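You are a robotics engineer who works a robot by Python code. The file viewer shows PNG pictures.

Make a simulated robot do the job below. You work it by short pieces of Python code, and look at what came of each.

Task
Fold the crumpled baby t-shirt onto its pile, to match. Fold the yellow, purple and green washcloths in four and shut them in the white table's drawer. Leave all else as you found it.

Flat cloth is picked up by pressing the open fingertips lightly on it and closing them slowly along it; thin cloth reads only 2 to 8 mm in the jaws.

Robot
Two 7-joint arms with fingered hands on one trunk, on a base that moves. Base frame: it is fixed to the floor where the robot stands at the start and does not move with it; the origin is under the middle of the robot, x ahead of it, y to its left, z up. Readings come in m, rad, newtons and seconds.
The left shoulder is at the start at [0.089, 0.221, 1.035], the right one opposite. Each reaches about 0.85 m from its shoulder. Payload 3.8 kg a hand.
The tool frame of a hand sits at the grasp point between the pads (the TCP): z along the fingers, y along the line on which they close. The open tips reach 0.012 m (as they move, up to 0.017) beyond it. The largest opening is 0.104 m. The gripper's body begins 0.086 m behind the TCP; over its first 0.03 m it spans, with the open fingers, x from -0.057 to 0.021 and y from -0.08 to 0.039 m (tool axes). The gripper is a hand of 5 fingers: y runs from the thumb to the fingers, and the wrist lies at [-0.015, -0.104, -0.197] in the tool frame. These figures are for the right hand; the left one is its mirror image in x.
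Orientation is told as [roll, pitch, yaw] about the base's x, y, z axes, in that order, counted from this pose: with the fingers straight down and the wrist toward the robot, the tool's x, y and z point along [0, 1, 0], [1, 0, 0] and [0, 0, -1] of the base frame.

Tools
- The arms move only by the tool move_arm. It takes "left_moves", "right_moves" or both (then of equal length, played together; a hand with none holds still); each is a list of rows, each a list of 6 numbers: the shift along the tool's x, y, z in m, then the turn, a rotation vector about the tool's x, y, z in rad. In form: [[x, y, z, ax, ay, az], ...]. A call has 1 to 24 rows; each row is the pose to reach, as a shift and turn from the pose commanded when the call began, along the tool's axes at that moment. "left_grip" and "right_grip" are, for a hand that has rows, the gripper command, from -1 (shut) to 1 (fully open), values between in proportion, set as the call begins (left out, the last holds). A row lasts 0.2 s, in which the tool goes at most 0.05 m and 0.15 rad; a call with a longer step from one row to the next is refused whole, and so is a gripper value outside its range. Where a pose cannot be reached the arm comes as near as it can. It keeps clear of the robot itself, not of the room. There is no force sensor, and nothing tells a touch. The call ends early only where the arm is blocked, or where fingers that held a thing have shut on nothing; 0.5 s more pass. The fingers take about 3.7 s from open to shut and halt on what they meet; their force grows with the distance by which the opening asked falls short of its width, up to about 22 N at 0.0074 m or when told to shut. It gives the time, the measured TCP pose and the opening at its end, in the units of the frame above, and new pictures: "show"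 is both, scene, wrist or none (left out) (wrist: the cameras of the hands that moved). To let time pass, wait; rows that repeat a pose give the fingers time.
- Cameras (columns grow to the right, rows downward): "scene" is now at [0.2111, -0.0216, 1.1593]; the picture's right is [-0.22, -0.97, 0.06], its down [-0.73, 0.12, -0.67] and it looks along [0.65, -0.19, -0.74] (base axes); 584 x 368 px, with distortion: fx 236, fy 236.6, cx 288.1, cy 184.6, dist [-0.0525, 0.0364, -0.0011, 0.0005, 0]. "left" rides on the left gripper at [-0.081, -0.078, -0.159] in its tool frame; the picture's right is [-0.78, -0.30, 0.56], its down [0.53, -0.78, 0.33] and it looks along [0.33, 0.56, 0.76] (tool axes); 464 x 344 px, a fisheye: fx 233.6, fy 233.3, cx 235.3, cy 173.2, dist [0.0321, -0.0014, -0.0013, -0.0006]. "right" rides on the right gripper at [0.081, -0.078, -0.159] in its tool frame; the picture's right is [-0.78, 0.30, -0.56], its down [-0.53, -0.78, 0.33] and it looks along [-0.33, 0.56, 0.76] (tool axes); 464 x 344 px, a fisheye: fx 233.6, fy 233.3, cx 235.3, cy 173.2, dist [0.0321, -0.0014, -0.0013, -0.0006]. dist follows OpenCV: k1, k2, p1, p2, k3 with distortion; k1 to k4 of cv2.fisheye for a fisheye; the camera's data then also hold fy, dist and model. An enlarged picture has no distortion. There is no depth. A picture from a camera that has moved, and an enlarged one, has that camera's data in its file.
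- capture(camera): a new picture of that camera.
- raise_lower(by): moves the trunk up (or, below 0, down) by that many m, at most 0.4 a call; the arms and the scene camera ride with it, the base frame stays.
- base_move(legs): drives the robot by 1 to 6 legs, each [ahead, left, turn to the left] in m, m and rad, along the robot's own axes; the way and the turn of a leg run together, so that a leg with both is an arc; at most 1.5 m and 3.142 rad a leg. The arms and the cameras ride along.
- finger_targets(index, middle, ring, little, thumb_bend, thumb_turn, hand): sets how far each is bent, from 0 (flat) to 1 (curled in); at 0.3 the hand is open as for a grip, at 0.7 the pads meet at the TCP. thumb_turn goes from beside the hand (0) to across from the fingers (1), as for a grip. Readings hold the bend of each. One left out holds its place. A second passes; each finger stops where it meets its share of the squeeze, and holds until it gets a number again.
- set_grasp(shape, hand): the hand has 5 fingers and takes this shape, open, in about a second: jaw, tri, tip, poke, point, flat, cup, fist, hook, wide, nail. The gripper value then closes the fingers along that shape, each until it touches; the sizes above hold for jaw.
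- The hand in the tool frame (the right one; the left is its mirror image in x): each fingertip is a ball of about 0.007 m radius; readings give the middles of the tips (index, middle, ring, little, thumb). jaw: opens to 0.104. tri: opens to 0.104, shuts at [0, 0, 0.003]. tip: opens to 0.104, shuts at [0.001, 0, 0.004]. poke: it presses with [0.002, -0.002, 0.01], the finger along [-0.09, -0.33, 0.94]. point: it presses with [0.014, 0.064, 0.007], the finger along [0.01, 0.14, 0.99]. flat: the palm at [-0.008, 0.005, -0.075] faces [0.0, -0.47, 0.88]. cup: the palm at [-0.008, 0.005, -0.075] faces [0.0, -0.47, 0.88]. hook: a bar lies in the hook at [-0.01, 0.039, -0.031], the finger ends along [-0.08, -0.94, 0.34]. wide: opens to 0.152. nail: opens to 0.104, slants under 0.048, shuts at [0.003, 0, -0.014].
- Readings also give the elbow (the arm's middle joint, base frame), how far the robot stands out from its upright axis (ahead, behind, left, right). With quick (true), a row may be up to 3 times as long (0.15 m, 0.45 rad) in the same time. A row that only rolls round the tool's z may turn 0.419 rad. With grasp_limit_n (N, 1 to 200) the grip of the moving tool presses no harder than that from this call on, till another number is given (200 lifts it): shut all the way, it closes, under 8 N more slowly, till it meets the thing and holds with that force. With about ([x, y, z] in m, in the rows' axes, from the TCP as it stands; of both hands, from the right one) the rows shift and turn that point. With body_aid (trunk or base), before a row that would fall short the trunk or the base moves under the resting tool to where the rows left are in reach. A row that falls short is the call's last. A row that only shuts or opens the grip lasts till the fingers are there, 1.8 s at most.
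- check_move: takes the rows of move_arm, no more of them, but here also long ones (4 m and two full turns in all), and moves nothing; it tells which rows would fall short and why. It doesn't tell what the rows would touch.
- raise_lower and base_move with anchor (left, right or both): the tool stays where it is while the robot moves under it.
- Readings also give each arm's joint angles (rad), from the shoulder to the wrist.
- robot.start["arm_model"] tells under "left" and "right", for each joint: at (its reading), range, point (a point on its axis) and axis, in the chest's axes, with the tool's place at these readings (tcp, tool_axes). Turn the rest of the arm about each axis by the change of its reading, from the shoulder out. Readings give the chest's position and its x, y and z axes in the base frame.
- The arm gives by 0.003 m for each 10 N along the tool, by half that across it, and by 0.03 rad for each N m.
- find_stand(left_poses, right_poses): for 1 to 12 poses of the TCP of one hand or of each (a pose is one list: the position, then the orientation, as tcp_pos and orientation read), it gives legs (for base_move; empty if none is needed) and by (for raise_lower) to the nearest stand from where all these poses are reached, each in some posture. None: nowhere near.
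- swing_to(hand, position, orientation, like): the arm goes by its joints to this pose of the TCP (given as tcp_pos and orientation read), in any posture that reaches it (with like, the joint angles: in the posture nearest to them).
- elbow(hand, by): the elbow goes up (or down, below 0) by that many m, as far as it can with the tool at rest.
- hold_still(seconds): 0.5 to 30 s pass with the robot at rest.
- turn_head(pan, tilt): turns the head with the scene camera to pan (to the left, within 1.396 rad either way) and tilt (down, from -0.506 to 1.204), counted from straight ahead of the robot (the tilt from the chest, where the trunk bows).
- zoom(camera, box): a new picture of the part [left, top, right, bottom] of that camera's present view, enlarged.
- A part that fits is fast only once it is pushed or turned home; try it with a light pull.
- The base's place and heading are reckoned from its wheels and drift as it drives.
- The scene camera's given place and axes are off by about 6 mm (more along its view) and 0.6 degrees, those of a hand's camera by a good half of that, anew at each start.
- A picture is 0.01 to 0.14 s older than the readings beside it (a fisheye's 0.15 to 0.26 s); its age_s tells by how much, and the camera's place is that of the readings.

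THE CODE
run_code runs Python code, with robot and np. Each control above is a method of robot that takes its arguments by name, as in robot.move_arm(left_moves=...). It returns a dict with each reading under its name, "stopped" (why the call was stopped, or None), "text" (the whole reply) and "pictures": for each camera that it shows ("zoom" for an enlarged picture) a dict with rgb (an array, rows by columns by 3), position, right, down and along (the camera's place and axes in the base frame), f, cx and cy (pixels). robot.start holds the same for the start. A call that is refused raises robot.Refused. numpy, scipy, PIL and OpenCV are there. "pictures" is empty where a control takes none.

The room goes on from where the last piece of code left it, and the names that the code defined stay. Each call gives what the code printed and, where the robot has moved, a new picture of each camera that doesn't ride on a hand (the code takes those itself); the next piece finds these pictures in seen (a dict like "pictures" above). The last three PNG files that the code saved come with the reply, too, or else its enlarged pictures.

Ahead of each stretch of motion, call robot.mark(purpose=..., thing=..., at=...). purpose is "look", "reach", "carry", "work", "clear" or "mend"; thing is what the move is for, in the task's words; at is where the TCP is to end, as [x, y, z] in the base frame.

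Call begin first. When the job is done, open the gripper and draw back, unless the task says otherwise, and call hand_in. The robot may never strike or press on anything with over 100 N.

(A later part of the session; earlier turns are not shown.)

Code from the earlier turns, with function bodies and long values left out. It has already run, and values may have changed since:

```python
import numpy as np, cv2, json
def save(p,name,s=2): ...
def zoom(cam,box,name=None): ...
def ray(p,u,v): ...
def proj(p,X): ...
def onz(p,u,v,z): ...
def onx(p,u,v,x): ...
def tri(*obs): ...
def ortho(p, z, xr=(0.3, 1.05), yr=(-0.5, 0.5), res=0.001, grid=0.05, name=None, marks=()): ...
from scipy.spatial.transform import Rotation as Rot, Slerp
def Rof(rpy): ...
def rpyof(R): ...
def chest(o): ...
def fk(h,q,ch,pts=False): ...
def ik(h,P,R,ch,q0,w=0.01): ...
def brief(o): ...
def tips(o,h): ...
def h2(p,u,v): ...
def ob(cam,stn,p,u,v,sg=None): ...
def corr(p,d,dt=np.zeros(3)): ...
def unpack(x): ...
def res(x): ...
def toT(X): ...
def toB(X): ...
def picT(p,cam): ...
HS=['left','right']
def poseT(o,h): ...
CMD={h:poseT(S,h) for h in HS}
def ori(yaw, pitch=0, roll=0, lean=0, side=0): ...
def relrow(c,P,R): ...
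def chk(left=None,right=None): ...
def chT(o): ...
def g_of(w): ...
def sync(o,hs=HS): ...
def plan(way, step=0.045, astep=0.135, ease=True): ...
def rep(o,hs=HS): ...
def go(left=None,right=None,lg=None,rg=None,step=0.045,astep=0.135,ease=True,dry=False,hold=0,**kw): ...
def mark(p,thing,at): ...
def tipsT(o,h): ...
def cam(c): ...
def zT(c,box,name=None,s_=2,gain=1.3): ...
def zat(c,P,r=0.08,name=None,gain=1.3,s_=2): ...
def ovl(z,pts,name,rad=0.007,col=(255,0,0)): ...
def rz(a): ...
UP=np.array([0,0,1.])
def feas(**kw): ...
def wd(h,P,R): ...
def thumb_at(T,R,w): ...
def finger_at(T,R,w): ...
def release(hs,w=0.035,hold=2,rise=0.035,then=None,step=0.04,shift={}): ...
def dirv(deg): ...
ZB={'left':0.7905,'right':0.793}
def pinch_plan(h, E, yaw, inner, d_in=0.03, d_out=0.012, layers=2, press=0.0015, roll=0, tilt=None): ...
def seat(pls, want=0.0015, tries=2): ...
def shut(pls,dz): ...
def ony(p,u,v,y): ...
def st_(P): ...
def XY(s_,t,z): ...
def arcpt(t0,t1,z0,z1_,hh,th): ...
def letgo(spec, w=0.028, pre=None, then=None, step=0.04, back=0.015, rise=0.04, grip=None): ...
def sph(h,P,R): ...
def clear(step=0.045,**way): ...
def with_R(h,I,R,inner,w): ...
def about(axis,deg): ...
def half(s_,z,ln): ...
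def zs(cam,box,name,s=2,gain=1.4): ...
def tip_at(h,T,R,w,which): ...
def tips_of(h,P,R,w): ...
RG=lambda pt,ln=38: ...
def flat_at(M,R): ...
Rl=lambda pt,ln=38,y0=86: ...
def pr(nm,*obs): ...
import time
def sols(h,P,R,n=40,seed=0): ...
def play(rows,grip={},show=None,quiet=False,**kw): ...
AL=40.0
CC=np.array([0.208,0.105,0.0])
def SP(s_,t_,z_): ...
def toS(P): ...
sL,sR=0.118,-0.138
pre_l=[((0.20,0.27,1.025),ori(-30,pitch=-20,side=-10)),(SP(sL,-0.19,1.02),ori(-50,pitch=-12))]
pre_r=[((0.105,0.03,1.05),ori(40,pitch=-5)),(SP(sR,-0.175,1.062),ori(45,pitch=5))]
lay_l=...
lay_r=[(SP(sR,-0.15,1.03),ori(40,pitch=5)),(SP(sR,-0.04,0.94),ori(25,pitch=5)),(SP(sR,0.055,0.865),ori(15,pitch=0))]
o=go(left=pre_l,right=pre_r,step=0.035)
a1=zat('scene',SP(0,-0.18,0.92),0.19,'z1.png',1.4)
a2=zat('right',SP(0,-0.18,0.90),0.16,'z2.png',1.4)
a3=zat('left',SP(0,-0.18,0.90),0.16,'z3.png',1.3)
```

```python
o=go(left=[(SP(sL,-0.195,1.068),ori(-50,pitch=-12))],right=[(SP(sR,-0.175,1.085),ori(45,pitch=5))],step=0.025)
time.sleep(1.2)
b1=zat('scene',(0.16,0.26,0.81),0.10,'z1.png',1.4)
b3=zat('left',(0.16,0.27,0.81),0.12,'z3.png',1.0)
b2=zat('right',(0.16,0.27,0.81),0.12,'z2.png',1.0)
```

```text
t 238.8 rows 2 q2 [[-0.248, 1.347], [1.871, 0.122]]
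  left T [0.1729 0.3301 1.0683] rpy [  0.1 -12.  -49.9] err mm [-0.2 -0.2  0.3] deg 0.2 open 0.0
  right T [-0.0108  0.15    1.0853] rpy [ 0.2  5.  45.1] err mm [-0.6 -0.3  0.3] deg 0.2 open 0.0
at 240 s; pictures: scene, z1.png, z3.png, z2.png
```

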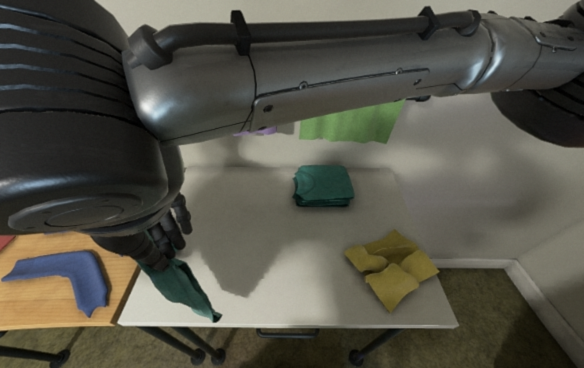

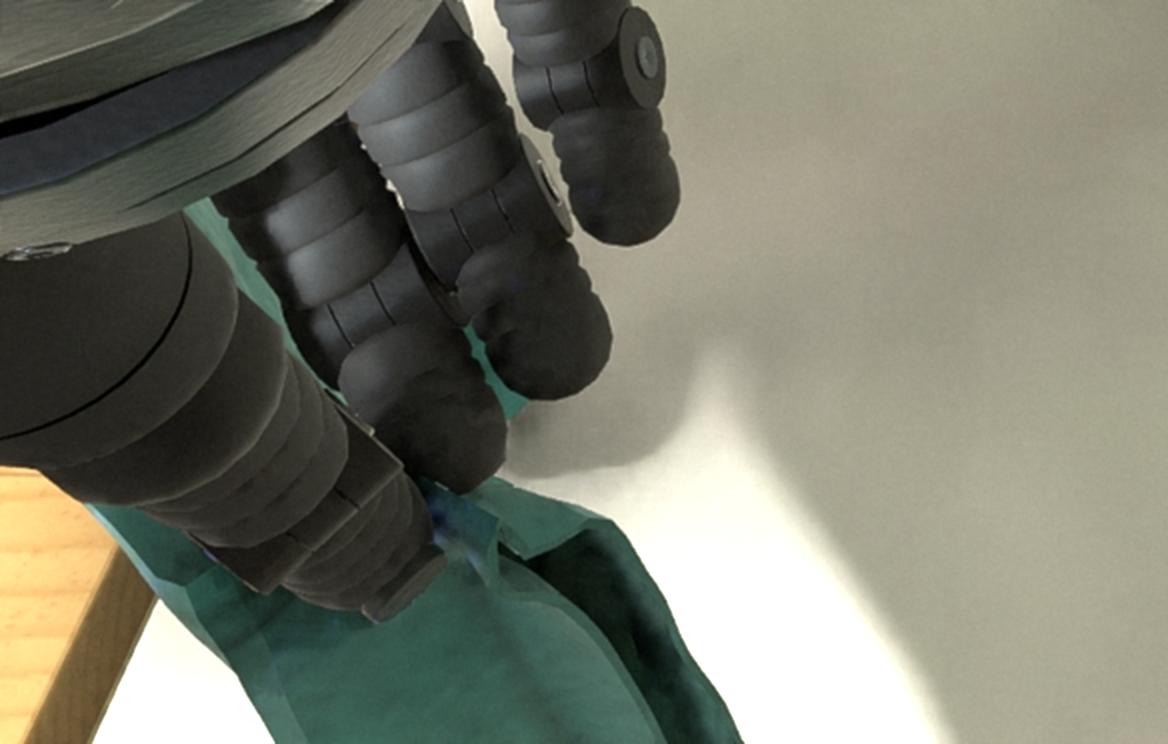

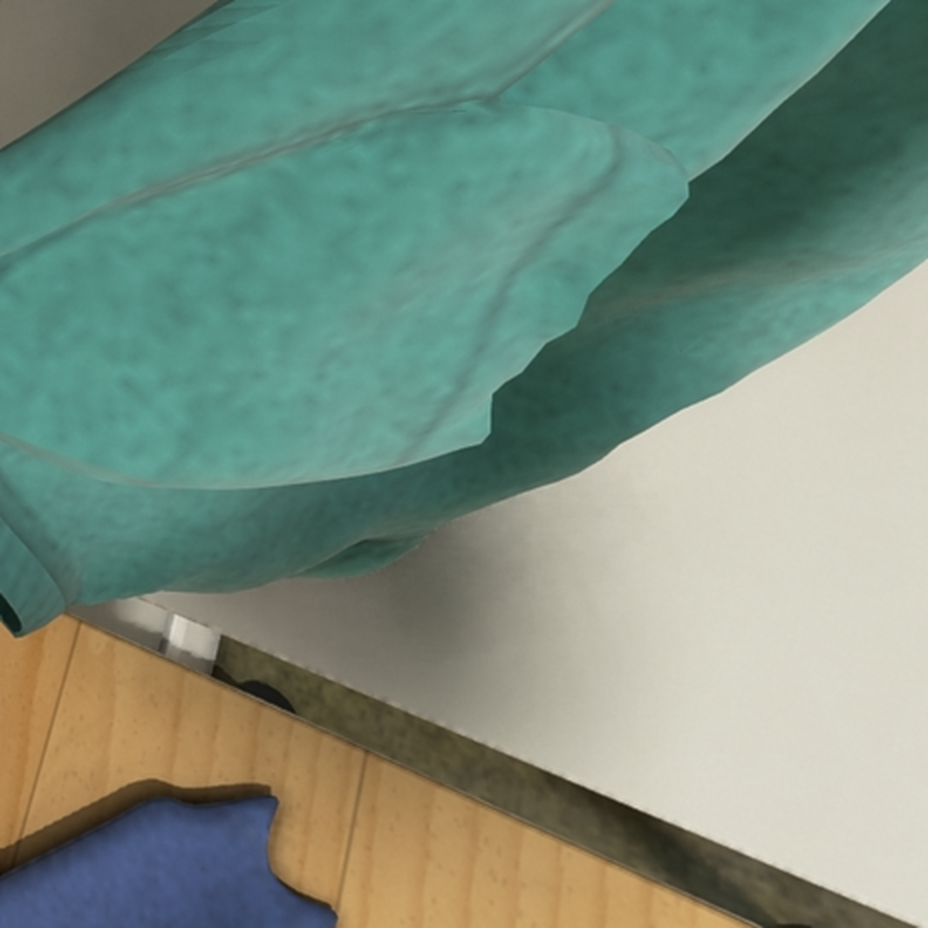

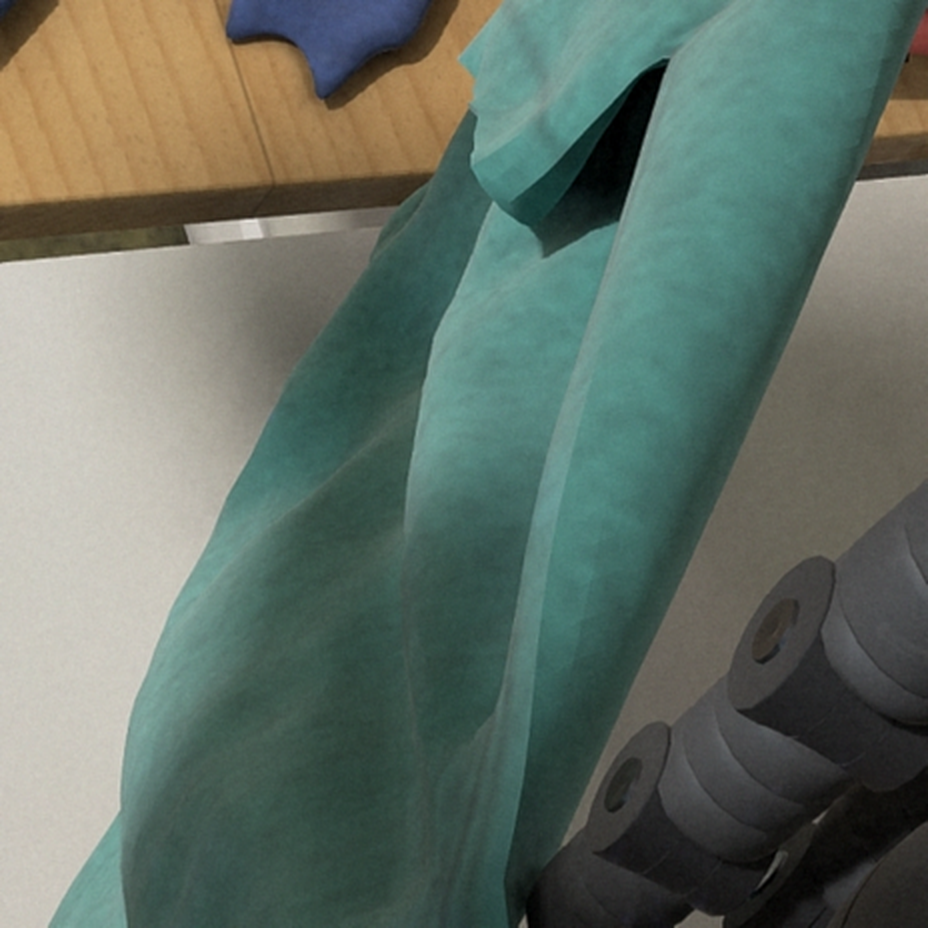

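```python
lay_l=[(SP(sL,-0.175,1.048),ori(-50,pitch=-10)),(SP(sL,-0.125,1.012),ori(-50,pitch=-6)),(SP(sL,-0.035,0.92),ori(-50,pitch=4)),(SP(sL,0.055,0.832),ori(-50,pitch=12))]
lay_r=[(SP(sR,-0.165,1.05),ori(42,pitch=5)),(SP(sR,-0.125,1.005),ori(38,pitch=5)),(SP(sR,-0.035,0.94),ori(25,pitch=5)),(SP(sR,0.062,0.862),ori(15,pitch=0))]
clear(left=lay_l,right=lay_r); assert feas(left=lay_l,right=lay_r)
mark('mend','baby t-shirt',lay_l[-1][0])
o=go(left=lay_l,right=lay_r,step=0.028); time.sleep(0.6)
a1=zat('scene',SP(0,-0.04,0.79),0.2,'z1.png',1.4)
a2=zat('right',SP(0,-0.02,0.80),0.16,'z2.png',1.3)
a3=zat('left',SP(0,-0.02,0.80),0.16,'z3.png',1.3)
```

```text
hands 0.126 5 [5, 2] rail/cloths (0.008, 8, 2) table (0.055, 8, 1) rows 9
t 243.7 rows 14 q2 [[0.965, 0.407], [1.569, 0.667]]
  left T [0.3337 0.1388 0.832 ] rpy [  0.   12.1 -50.1] err mm [-0.   0.1 -0. ] deg 0.1 open 0.0
  right T [ 0.1426 -0.0315  0.8621] rpy [-0.1 -0.1 15. ] err mm [ 0.5 -0.3  0.1] deg 0.2 open 0.0
at 244 s; pictures: scene, z1.png, z2.png, z3.png
```

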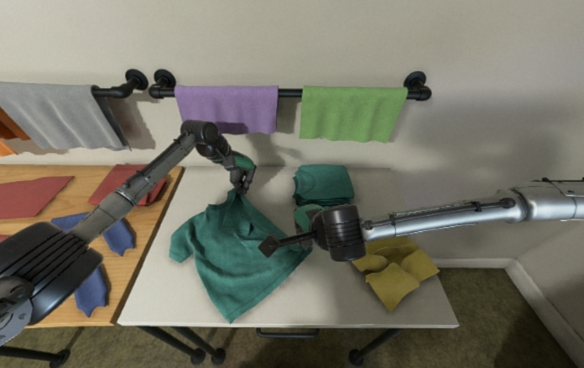

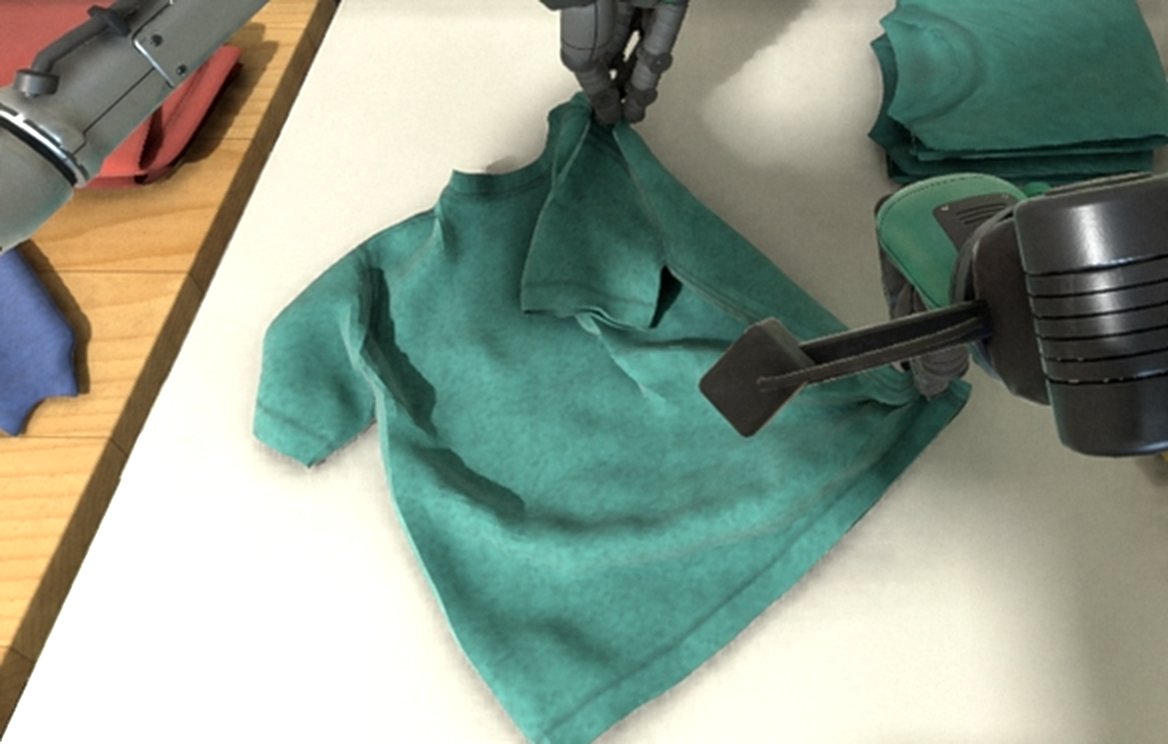

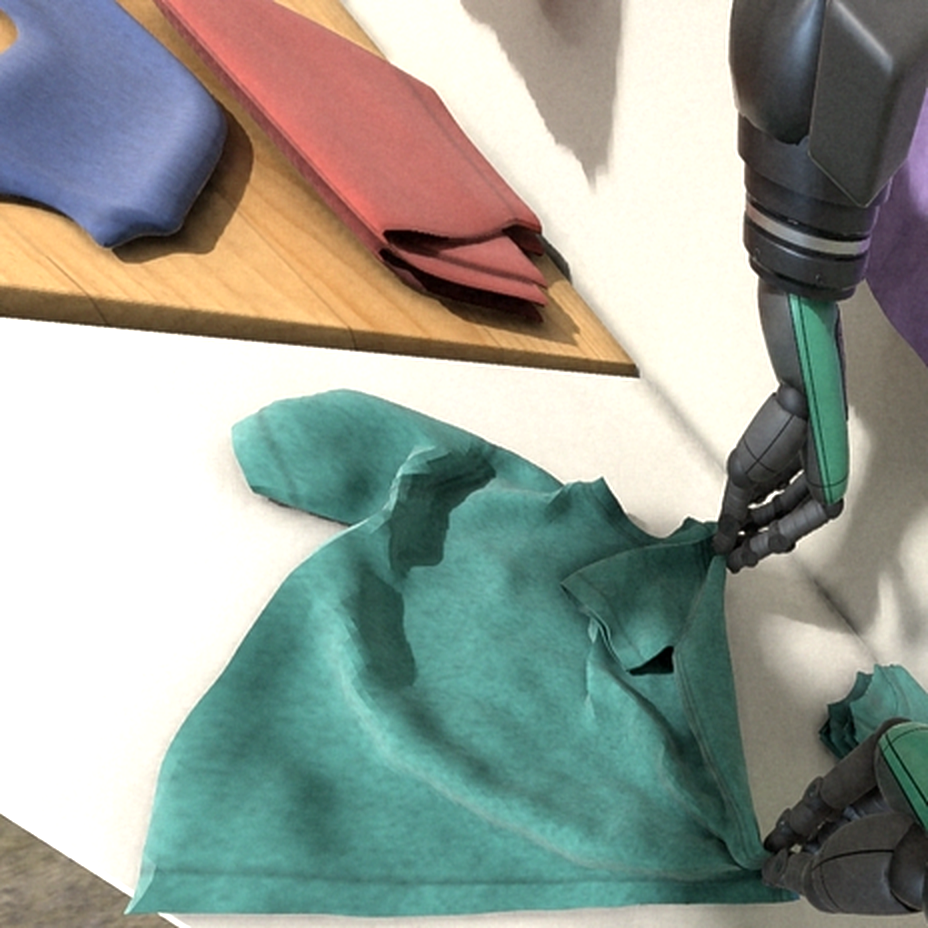

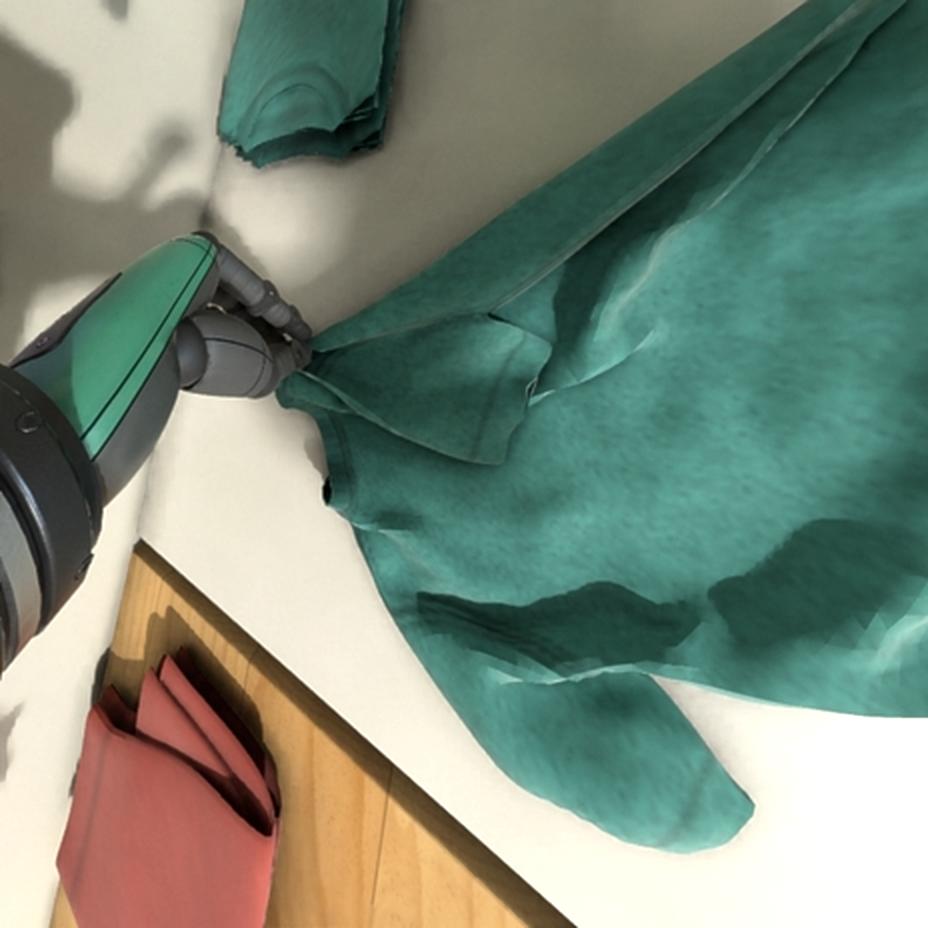

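```python
a1=zat('scene',SP(-0.02,-0.04,0.79),0.23,'z1.png',1.4)
im=ortho(cam('scene'),0.787,(-0.03,0.40),(-0.10,0.36),0.0005,0.02,'z2.png')
for nm,uv in (('hem L corner',(127,912)),('hem mid',(400,912)),('hem 2',(560,908)),('side mid',(215,695)),('armpit',(350,527)),('cuff low',(253,492)),('cuff top',(232,432)),('collar L tip',(603,478))):
    P=onz(a2,*uv,0.787); print(nm,P.round(3),toS(P))
print(toS(pr('collar L tip',(a2,603,478),(a3,328,505))))
print(toS(pr('R cuff top',(a2,560,580),(a3,503,463))))
print(toS(pr('R cuff low',(a2,632,672),(a3,550,347))))
print(toS(pr('R armpit',(a2,673,647),(a3,490,315))))
print(toS(pr('collar R tip',(a2,690,520),(a3,280,400))))
print(toS(pr('ridge top',(a2,415,450),(a3,510,682))))
```

```text
hem L corner [-0.006  0.123  0.787] [-0.152 -0.152  0.787]
hem mid [0.034 0.072 0.787] [-0.154 -0.086  0.787]
hem 2 [0.072 0.027 0.787] [-0.154 -0.027  0.787]
side mid [0.054 0.183 0.787] [-0.068 -0.159  0.787]
armpit [0.144 0.245 0.787] [ 0.04  -0.148  0.787]
cuff low [0.123 0.269 0.787] [ 0.04  -0.18   0.787]
cuff top [0.138 0.301 0.787] [ 0.072 -0.195  0.787]
collar L tip [0.321 0.256 0.787] [ 0.184 -0.043  0.787]
collar L tip [0.3   0.237 0.805] [1.2 1.2]
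[ 0.156 -0.041  0.805]
R cuff top [0.213 0.18  0.794] [2.1 2.1]
[ 0.052 -0.054  0.794]
R cuff low [0.202 0.11  0.794] [1.8 1.8]
[-0.001 -0.008  0.794]
R armpit [0.23  0.102 0.812] [1.1 1.1]
[0.015 0.016 0.812]
collar R tip [0.346 0.186 0.808] [3.2 3.2]
[0.157 0.027 0.808]
ridge top [0.201 0.275 0.796] [0.9 0.9]
[ 0.104 -0.135  0.796]
at 244 s; pictures: z1.png, z2.png
```

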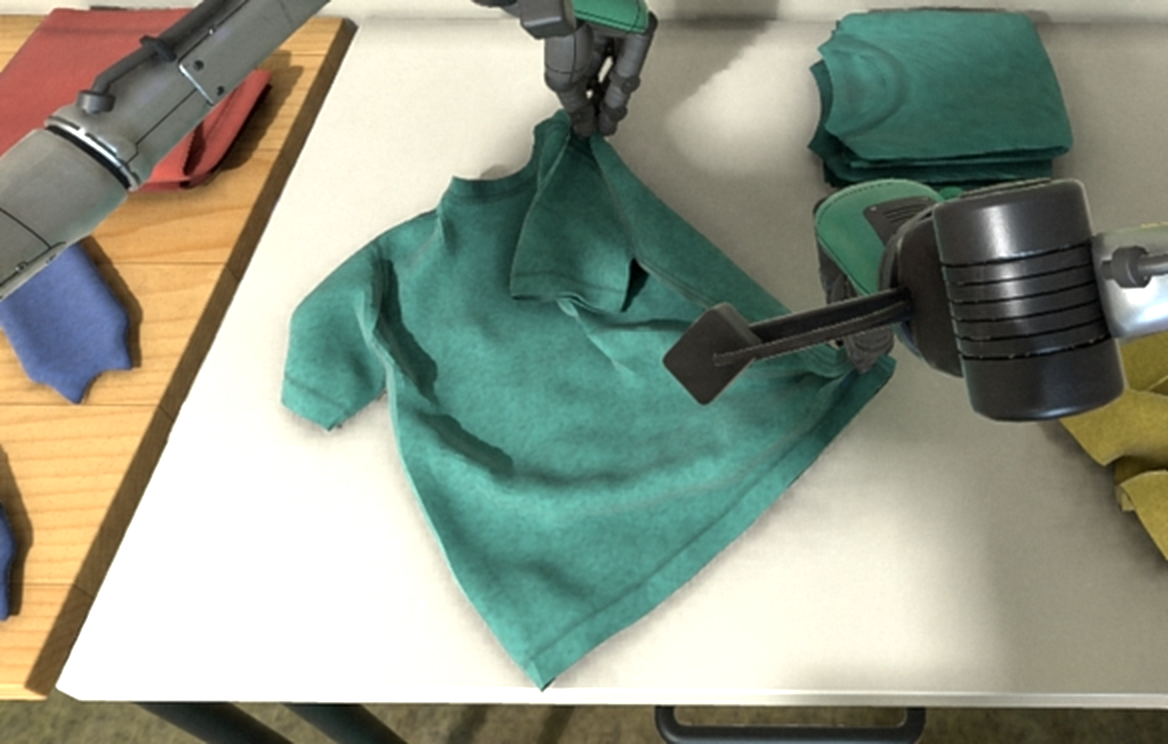

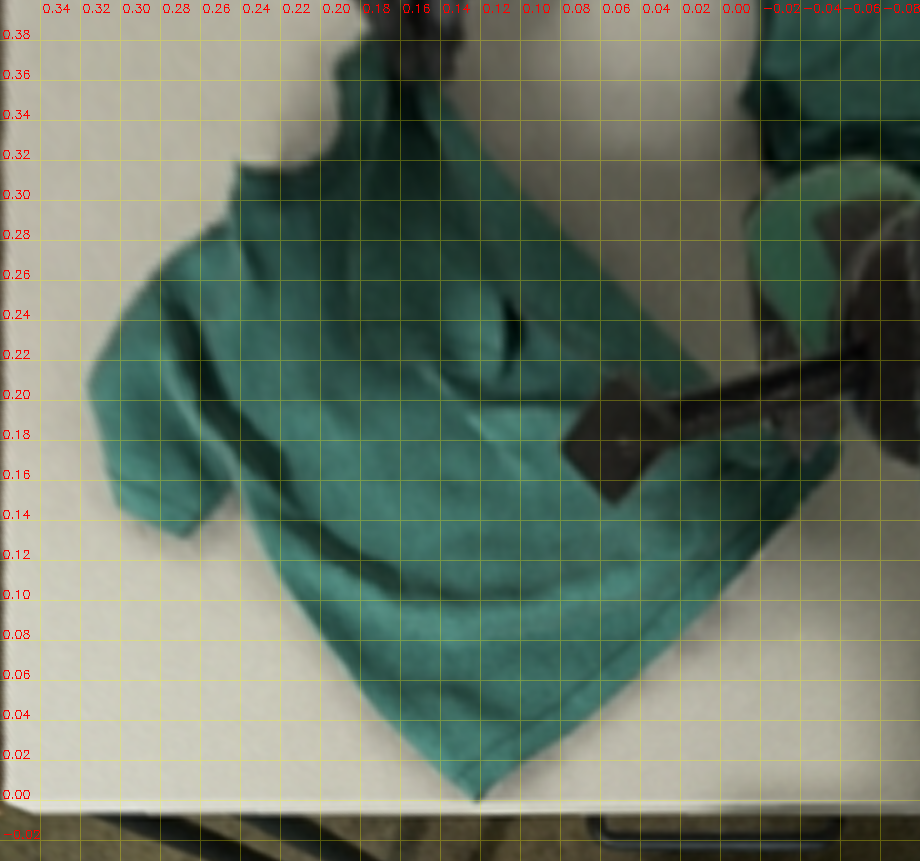

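```python
a_ax=dirv(AL)
def tiltr(deg): return Rot.from_rotvec(-a_ax*np.radians(deg)).as_matrix()   # fingers toward +t
print((tiltr(30)@np.array([0,0,-1])).round(2),dirv(AL-90).round(2))
wl=[(SP(sL,0.060,0.82),ori(-50,pitch=17)),(SP(sL,0.060,0.808),ori(-50,pitch=22)),(SP(sL,0.058,0.801),ori(-50,pitch=25))]
wr=[(SP(sR,0.056,0.838),tiltr(5)@ori(12)),(SP(sR,0.026,0.829),tiltr(18)@ori(8)),(SP(sR,0.000,0.807),tiltr(30)@ori(5))]
clear(left=wl,right=wr); assert feas(left=wl,right=wr)
mark('work','baby t-shirt',wr[-1][0])
o=go(left=wl,right=wr,step=0.014,astep=0.1); time.sleep(0.4)
a1=zat('scene',SP(0,-0.02,0.79),0.2,'z1.png',1.4)
a2=zat('right',SP(-0.04,0.0,0.79),0.14,'z2.png',1.3)
a3=zat('left',SP(0.02,0.0,0.79),0.14,'z3.png',1.3)
```

```text
[ 0.32 -0.38 -0.87] [ 0.64 -0.77  0.  ]
hands 0.122 1 [5, 2] rail/cloths (0.002, 5, 4) table (0.014, 5, 1) rows 6
t 245.9 rows 8 q2 [[1.107, 0.208], [1.344, 0.059]]
  left T [0.3363 0.1367 0.8012] rpy [  0.2  25.2 -49.8] err mm [0.6 0.2 0.2] deg 0.3 open 0.0
  right T [0.1019 0.0152 0.8068] rpy [-25.3 -16.7   8.7] err mm [-0.4 -1.1 -0.2] deg 0.1 open 0.0
at 246 s; pictures: scene, z1.png, z2.png, z3.png
```

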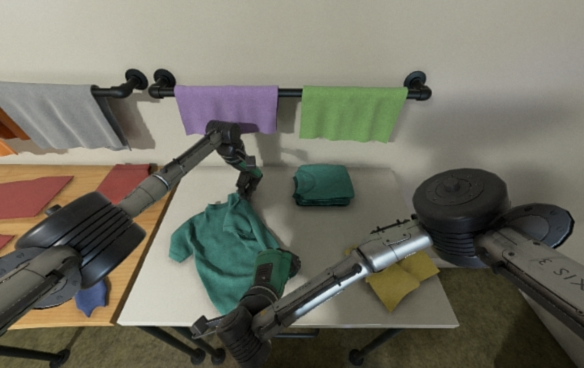

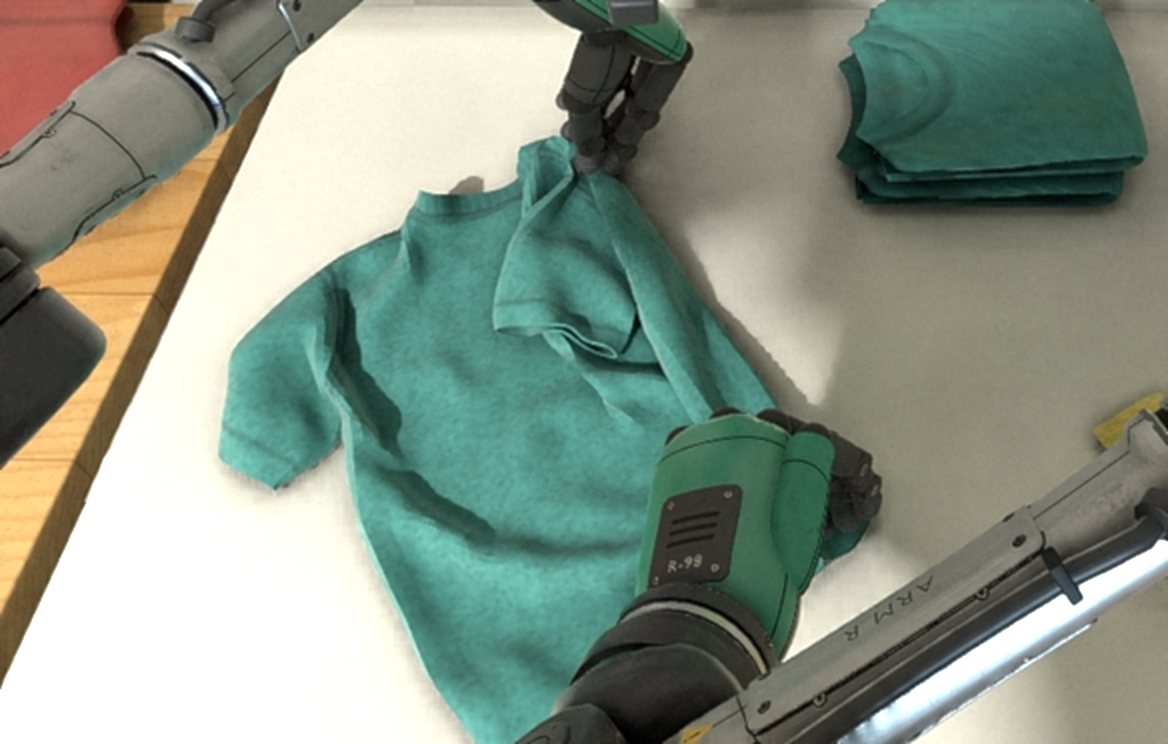

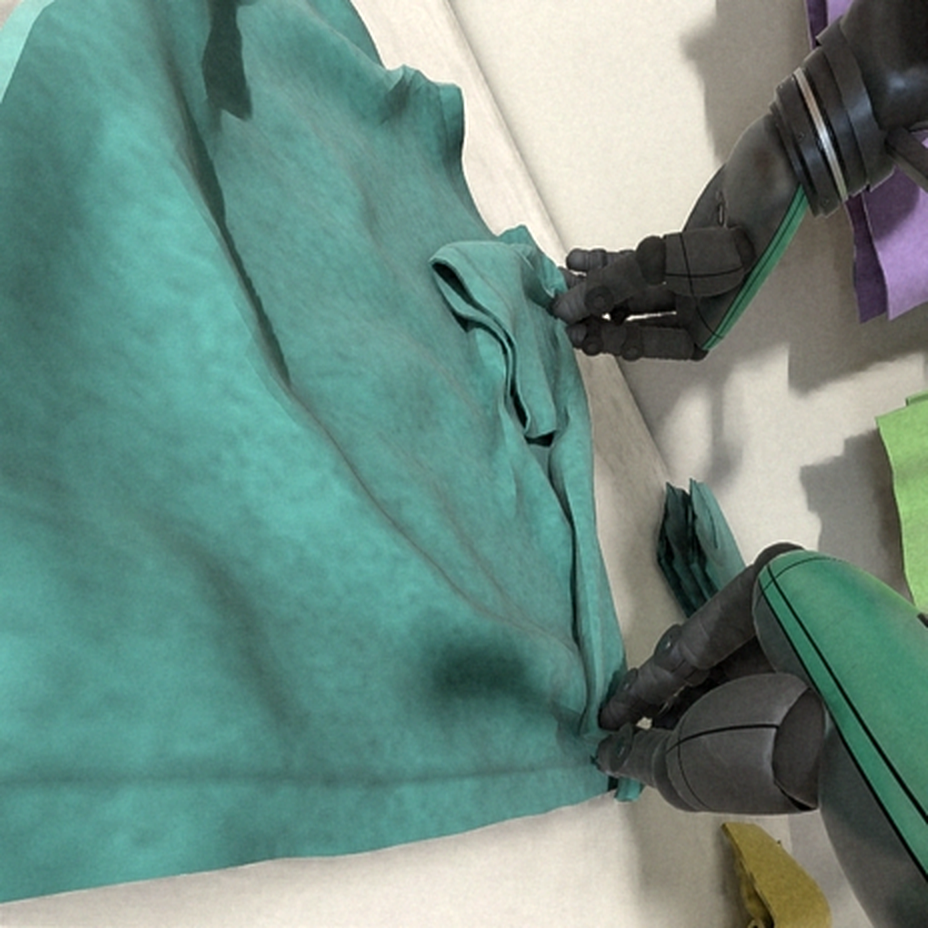

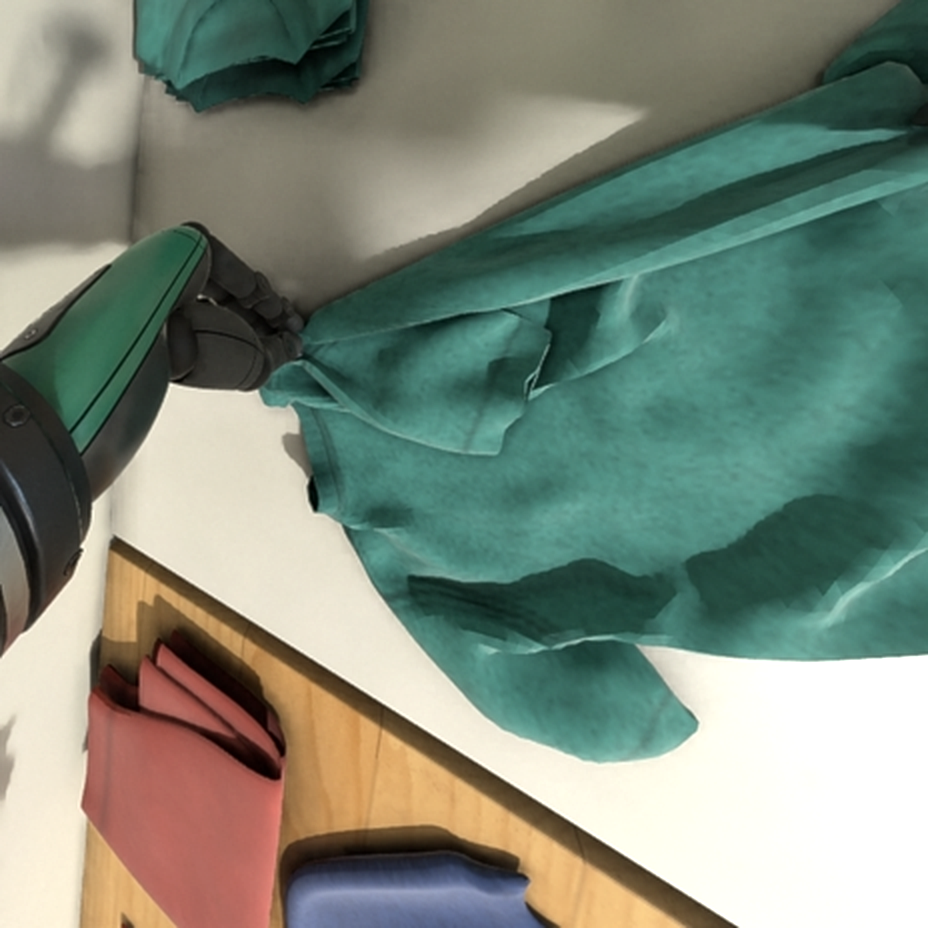

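```python
mark('clear','baby t-shirt',SP(0.07,-0.16,0.87))
then={'left':[(SP(0.10,-0.06,0.885),ori(-50,pitch=8)),(SP(0.085,-0.17,0.87),ori(-55,pitch=-5))],
      'right':[(SP(-0.15,-0.04,0.885),ori(60,pitch=-8)),(SP(-0.13,-0.09,0.88),ori(122,pitch=-3))]}
CM=dict(CMD)
for h in HS: CMD[h]=(CMD[h][0]+UP*0.04,CMD[h][1])
print(feas(**then)); clear(**then); CMD.update(CM)
o=letgo({'left':('none',(0,0,0)),'right':('thumb',dirv(190))},w=0.026,then=then,back=0.012)
a1=zat('scene',SP(0,-0.04,0.79),0.2,'z1.png',1.4)
a2=zat('right',SP(-0.06,-0.06,0.79),0.16,'z2.png',1.3)
a3=zat('left',SP(0.03,-0.08,0.79),0.16,'z3.png',1.3)
```

```text
True
hands 0.134 4 [5, 2] rail/cloths (-0.003, 0, 2) table (0.059, 0, 1) rows 18
t 251.1 rows 24 q2 [[0.031, 1.262], [2.166, -0.049]]
  left T [0.1641 0.2898 0.8701] rpy [ -0.   -4.9 -55. ] err mm [ 0.3 -0.1  0.1] deg 0.1 open 0.0245
  right T [0.0507 0.0898 0.8798] rpy [  0.1  -3.  122.1] err mm [ 0.1 -0.6 -0.2] deg 0.2 open 0.0273
at 251 s; pictures: scene, z1.png, z2.png, z3.png
```

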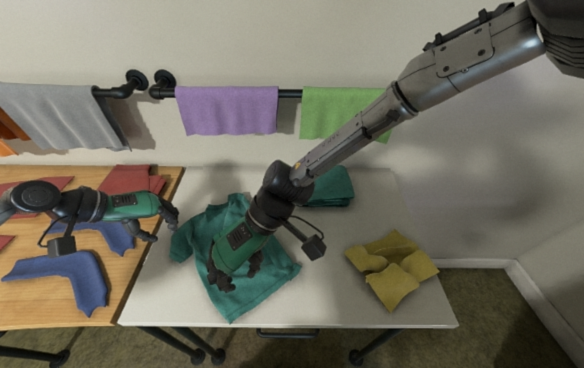

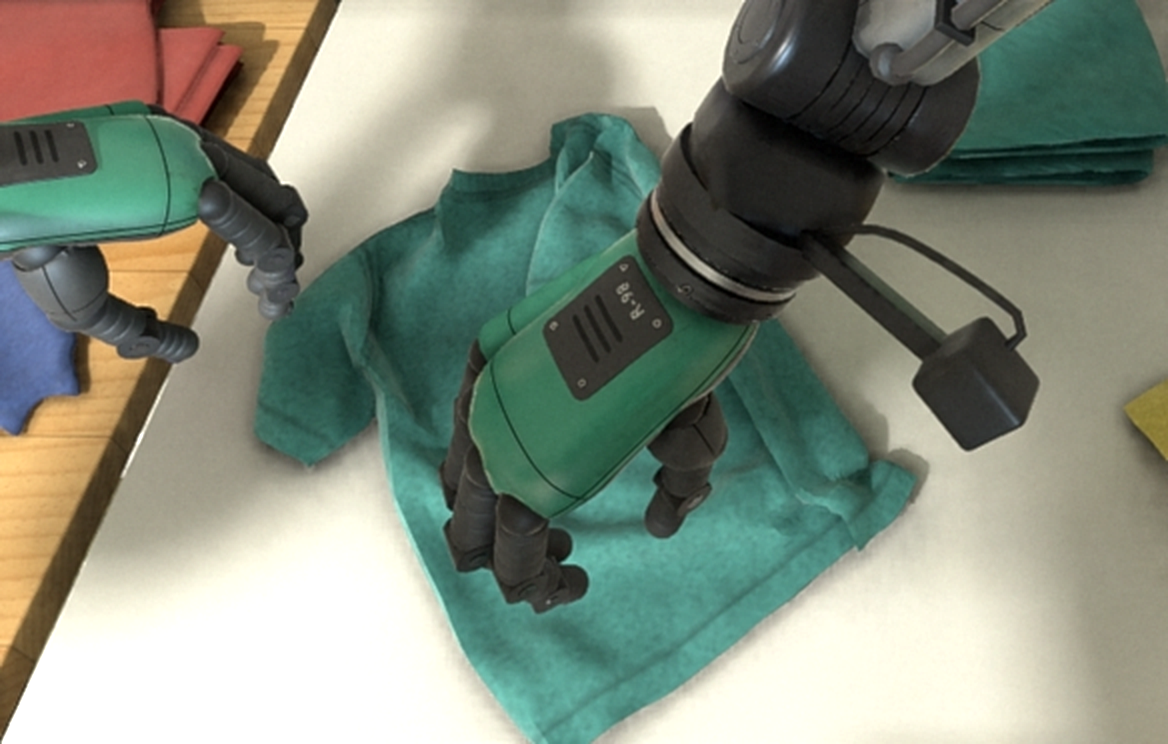

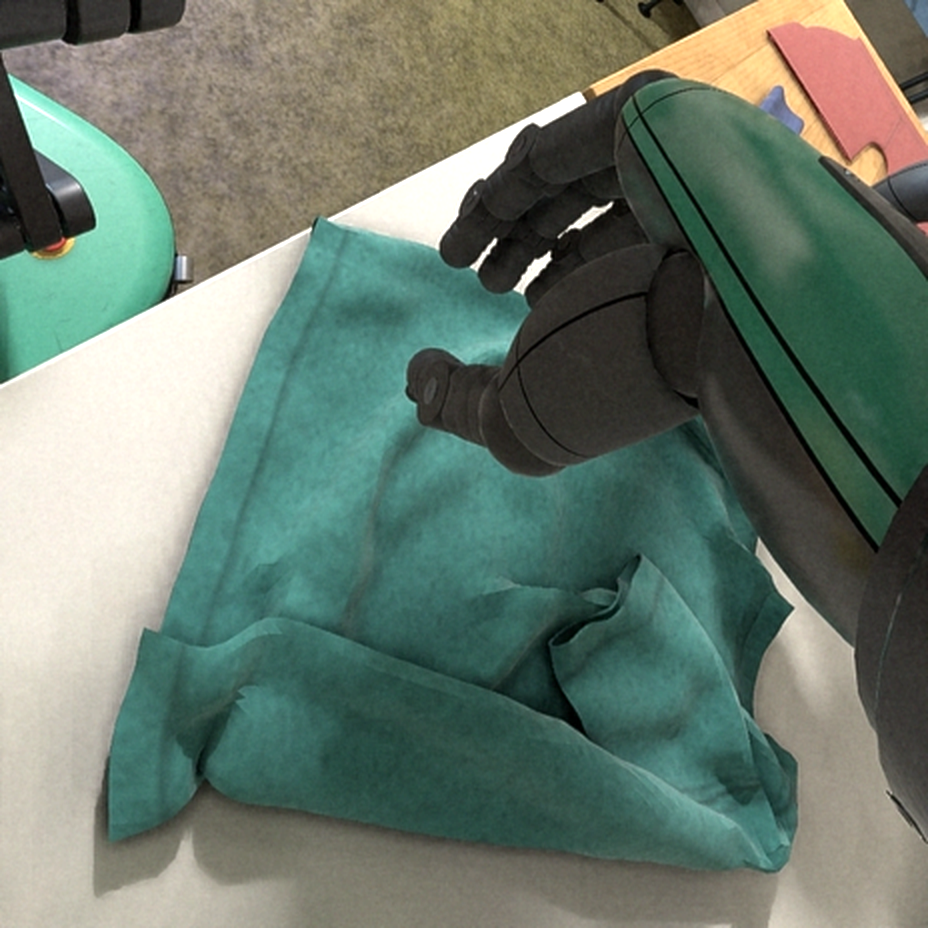

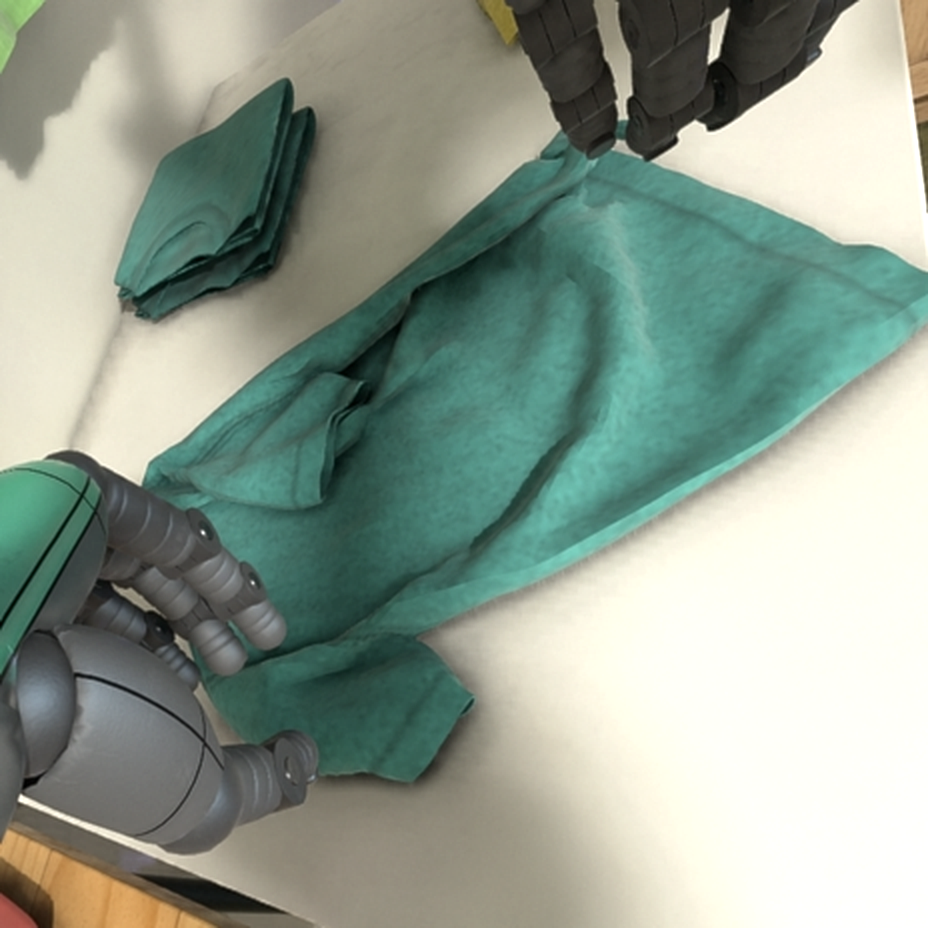

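```python
for nm,uv,z_ in (('fold hem',(110,838),0.795),('fold',(240,800),0.79),('fold',(400,835),0.79),('fold',(600,855),0.79),('fold sh',(780,870),0.795),('flap corner',(145,628),0.795),('flap',(500,690),0.795),('hemL',(318,217),0.787),('hem',(215,480),0.785),('side',(430,243),0.787),('collarL',(793,608),0.805)):
    print(nm,toS(onz(a2,*uv,z_)))
print('cuff low',toS(pr('',(a1,308,467),(a3,473,700))),'cuff top',toS(pr('',(a1,255,435),(a3,415,782))))
print('armpit',toS(pr('',(a1,375,422),(a3,415,638))))
for uv in ((268,335),(360,245),(435,210),(400,515),(455,640)): print(uv,toS(onz(a1,*uv,0.787)))
b3=zat('left',SP(0.07,-0.16,0.79),0.06,'z3.png',1.4)
b1=zat('scene',SP(0.07,-0.15,0.79),0.08,'z1.png',1.5)
```

```text
fold hem [-0.158  0.05   0.795]
fold [-0.124  0.044  0.79 ]
fold [-0.067  0.052  0.79 ]
fold [0.024 0.057 0.79 ]
fold sh [0.129 0.062 0.795]
flap corner [-0.168  0.006  0.795]
flap [-0.036  0.011  0.795]
hemL [-0.156 -0.146  0.787]
hem [-0.161 -0.037  0.785]
side [-0.1   -0.158  0.787]
collarL [ 0.144 -0.038  0.805]
 [0.129 0.268 0.786] [0.4 0.4]
 [0.147 0.302 0.784] [0.1 0.1]
cuff low [ 0.044 -0.176  0.786] cuff top [ 0.08  -0.19   0.784]
 [0.157 0.244 0.782] [0.9 0.9]
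armpit [ 0.05  -0.14   0.782]
(268, 335) [ 0.13  -0.163  0.787]
(360, 245) [ 0.155 -0.101  0.787]
(435, 210) [ 0.151 -0.057  0.787]
(400, 515) [-0.007 -0.151  0.787]
(455, 640) [-0.076 -0.157  0.787]
at 251 s; pictures: z3.png, z1.png
```

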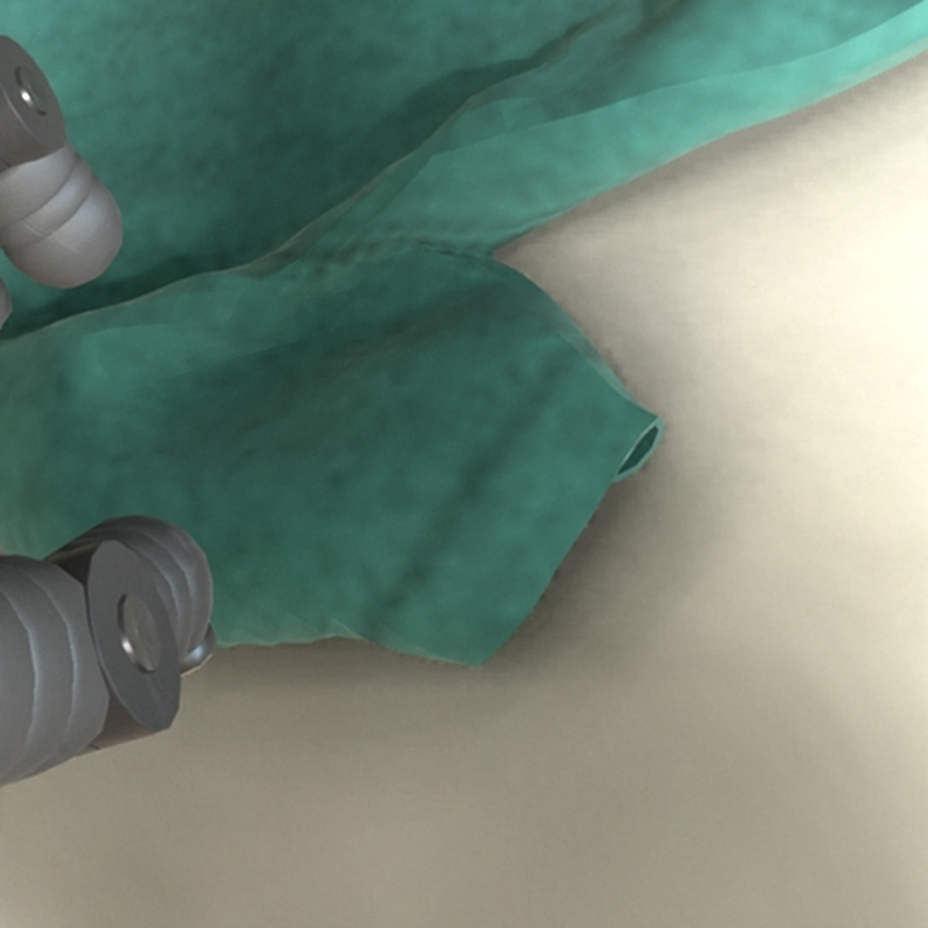

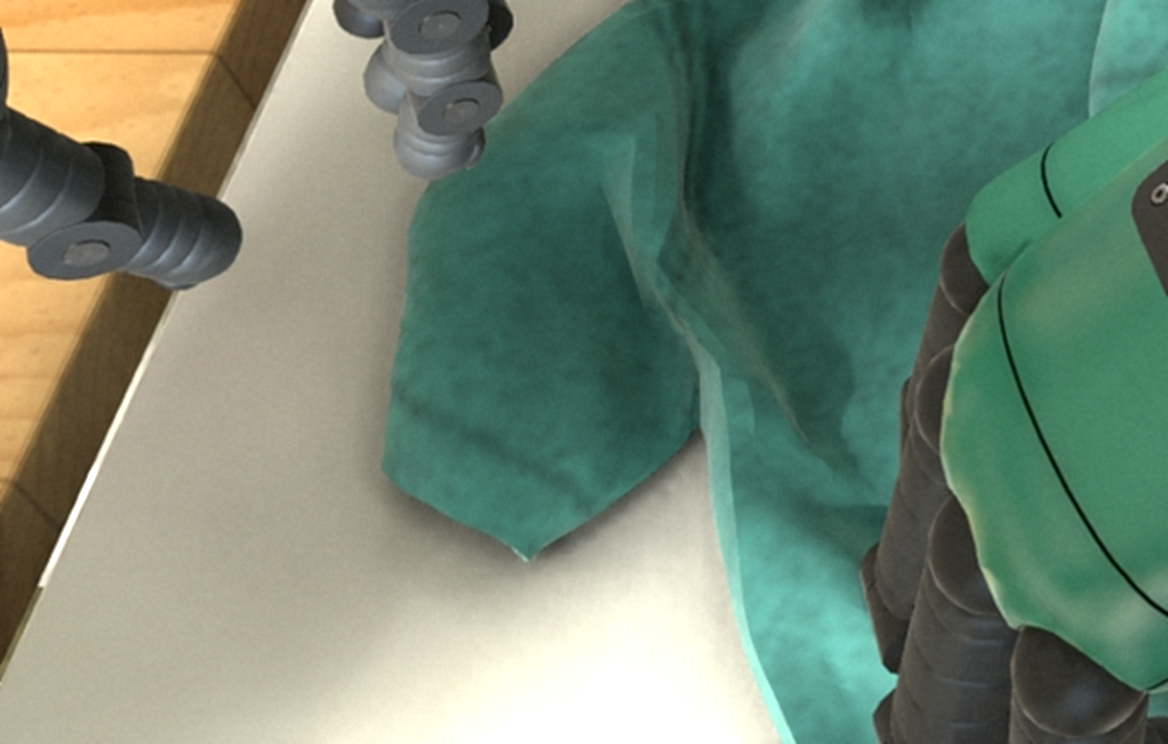

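```python
ZB['right']=0.791
plL=pinch_plan('left',SP(0.063,-0.183,0),-44,'fingers',d_in=0.036,d_out=0.011,layers=2,press=0.002)
plR=pinch_plan('right',SP(-0.117,-0.154,0),127,'thumb',d_in=0.032,d_out=0.010,layers=2,press=0.002)
for h,p_ in (('left',plL),('right',plR)): print(h,p_['w'],[toS(x).tolist() for x in tips_of(h,p_['start'],p_['R'],p_['w'])],tips_of(h,p_['start'],p_['R'],p_['w'])[:,0].round(3))
PLS={'left':plL,'right':plR}
def approach(PLS,h1=0.04,extra=None):
    way={h:((extra[h] if extra else [])+[(p_['start']+UP*h1,p_['R']),(p_['start']+UP*0.013,p_['R'])]) for h,p_ in PLS.items()}
    ok=feas(**{h:way[h]+[(PLS[h]['start'],PLS[h]['R'])] for h in way}); clear(**way); assert ok
    r=plan(way,0.035,ease=False)
    for h,p_ in PLS.items(): r[h]+=[(p_['start']+UP*0.004,p_['R']),(p_['start'],p_['R'])]
    return play(r,{h:p_['w'] for h,p_ in PLS.items()})
mark('reach','baby t-shirt',plL['start'])
o=approach(PLS); dz=seat(PLS,want=0.002)
b3=zat('left',SP(0.06,-0.17,0.79),0.06,'z3.png',1.4)
b2=zat('right',SP(-0.12,-0.14,0.79),0.06,'z2.png',1.3)
```

```text
left 0.032 [[0.061, -0.147, 0.79], [0.078, -0.148, 0.79], [0.062, -0.194, 0.788]] [0.16  0.172 0.131]
right 0.027000000000000003 [[-0.122, -0.164, 0.788], [-0.106, -0.163, 0.788], [-0.119, -0.122, 0.792]] [0.009 0.022 0.039]
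hands 0.066 2 [5, 2] rail/cloths (0.189, 0, 1) table (0.034, 2, 9) rows 3
t 252.6 rows 5 q2 [[-0.056, 1.21], [1.906, -0.253]]
  left T [0.1481 0.2772 0.7951] rpy [  0.   -4.  -43.9] err mm [0.7 0.  2.5] deg 0.2 open 0.0301
  right T [0.0257 0.1386 0.7934] rpy [ -0.3   4.3 127.2] err mm [-0.2 -0.5 -0.2] deg 0.4 open 0.0279
touch mm {'left': np.float64(2.0), 'right': np.float64(1.7)} shift {'left': np.float64(0.0), 'right': np.float64(-3.3)}
at 253 s; pictures: scene, z3.png, z2.png
```

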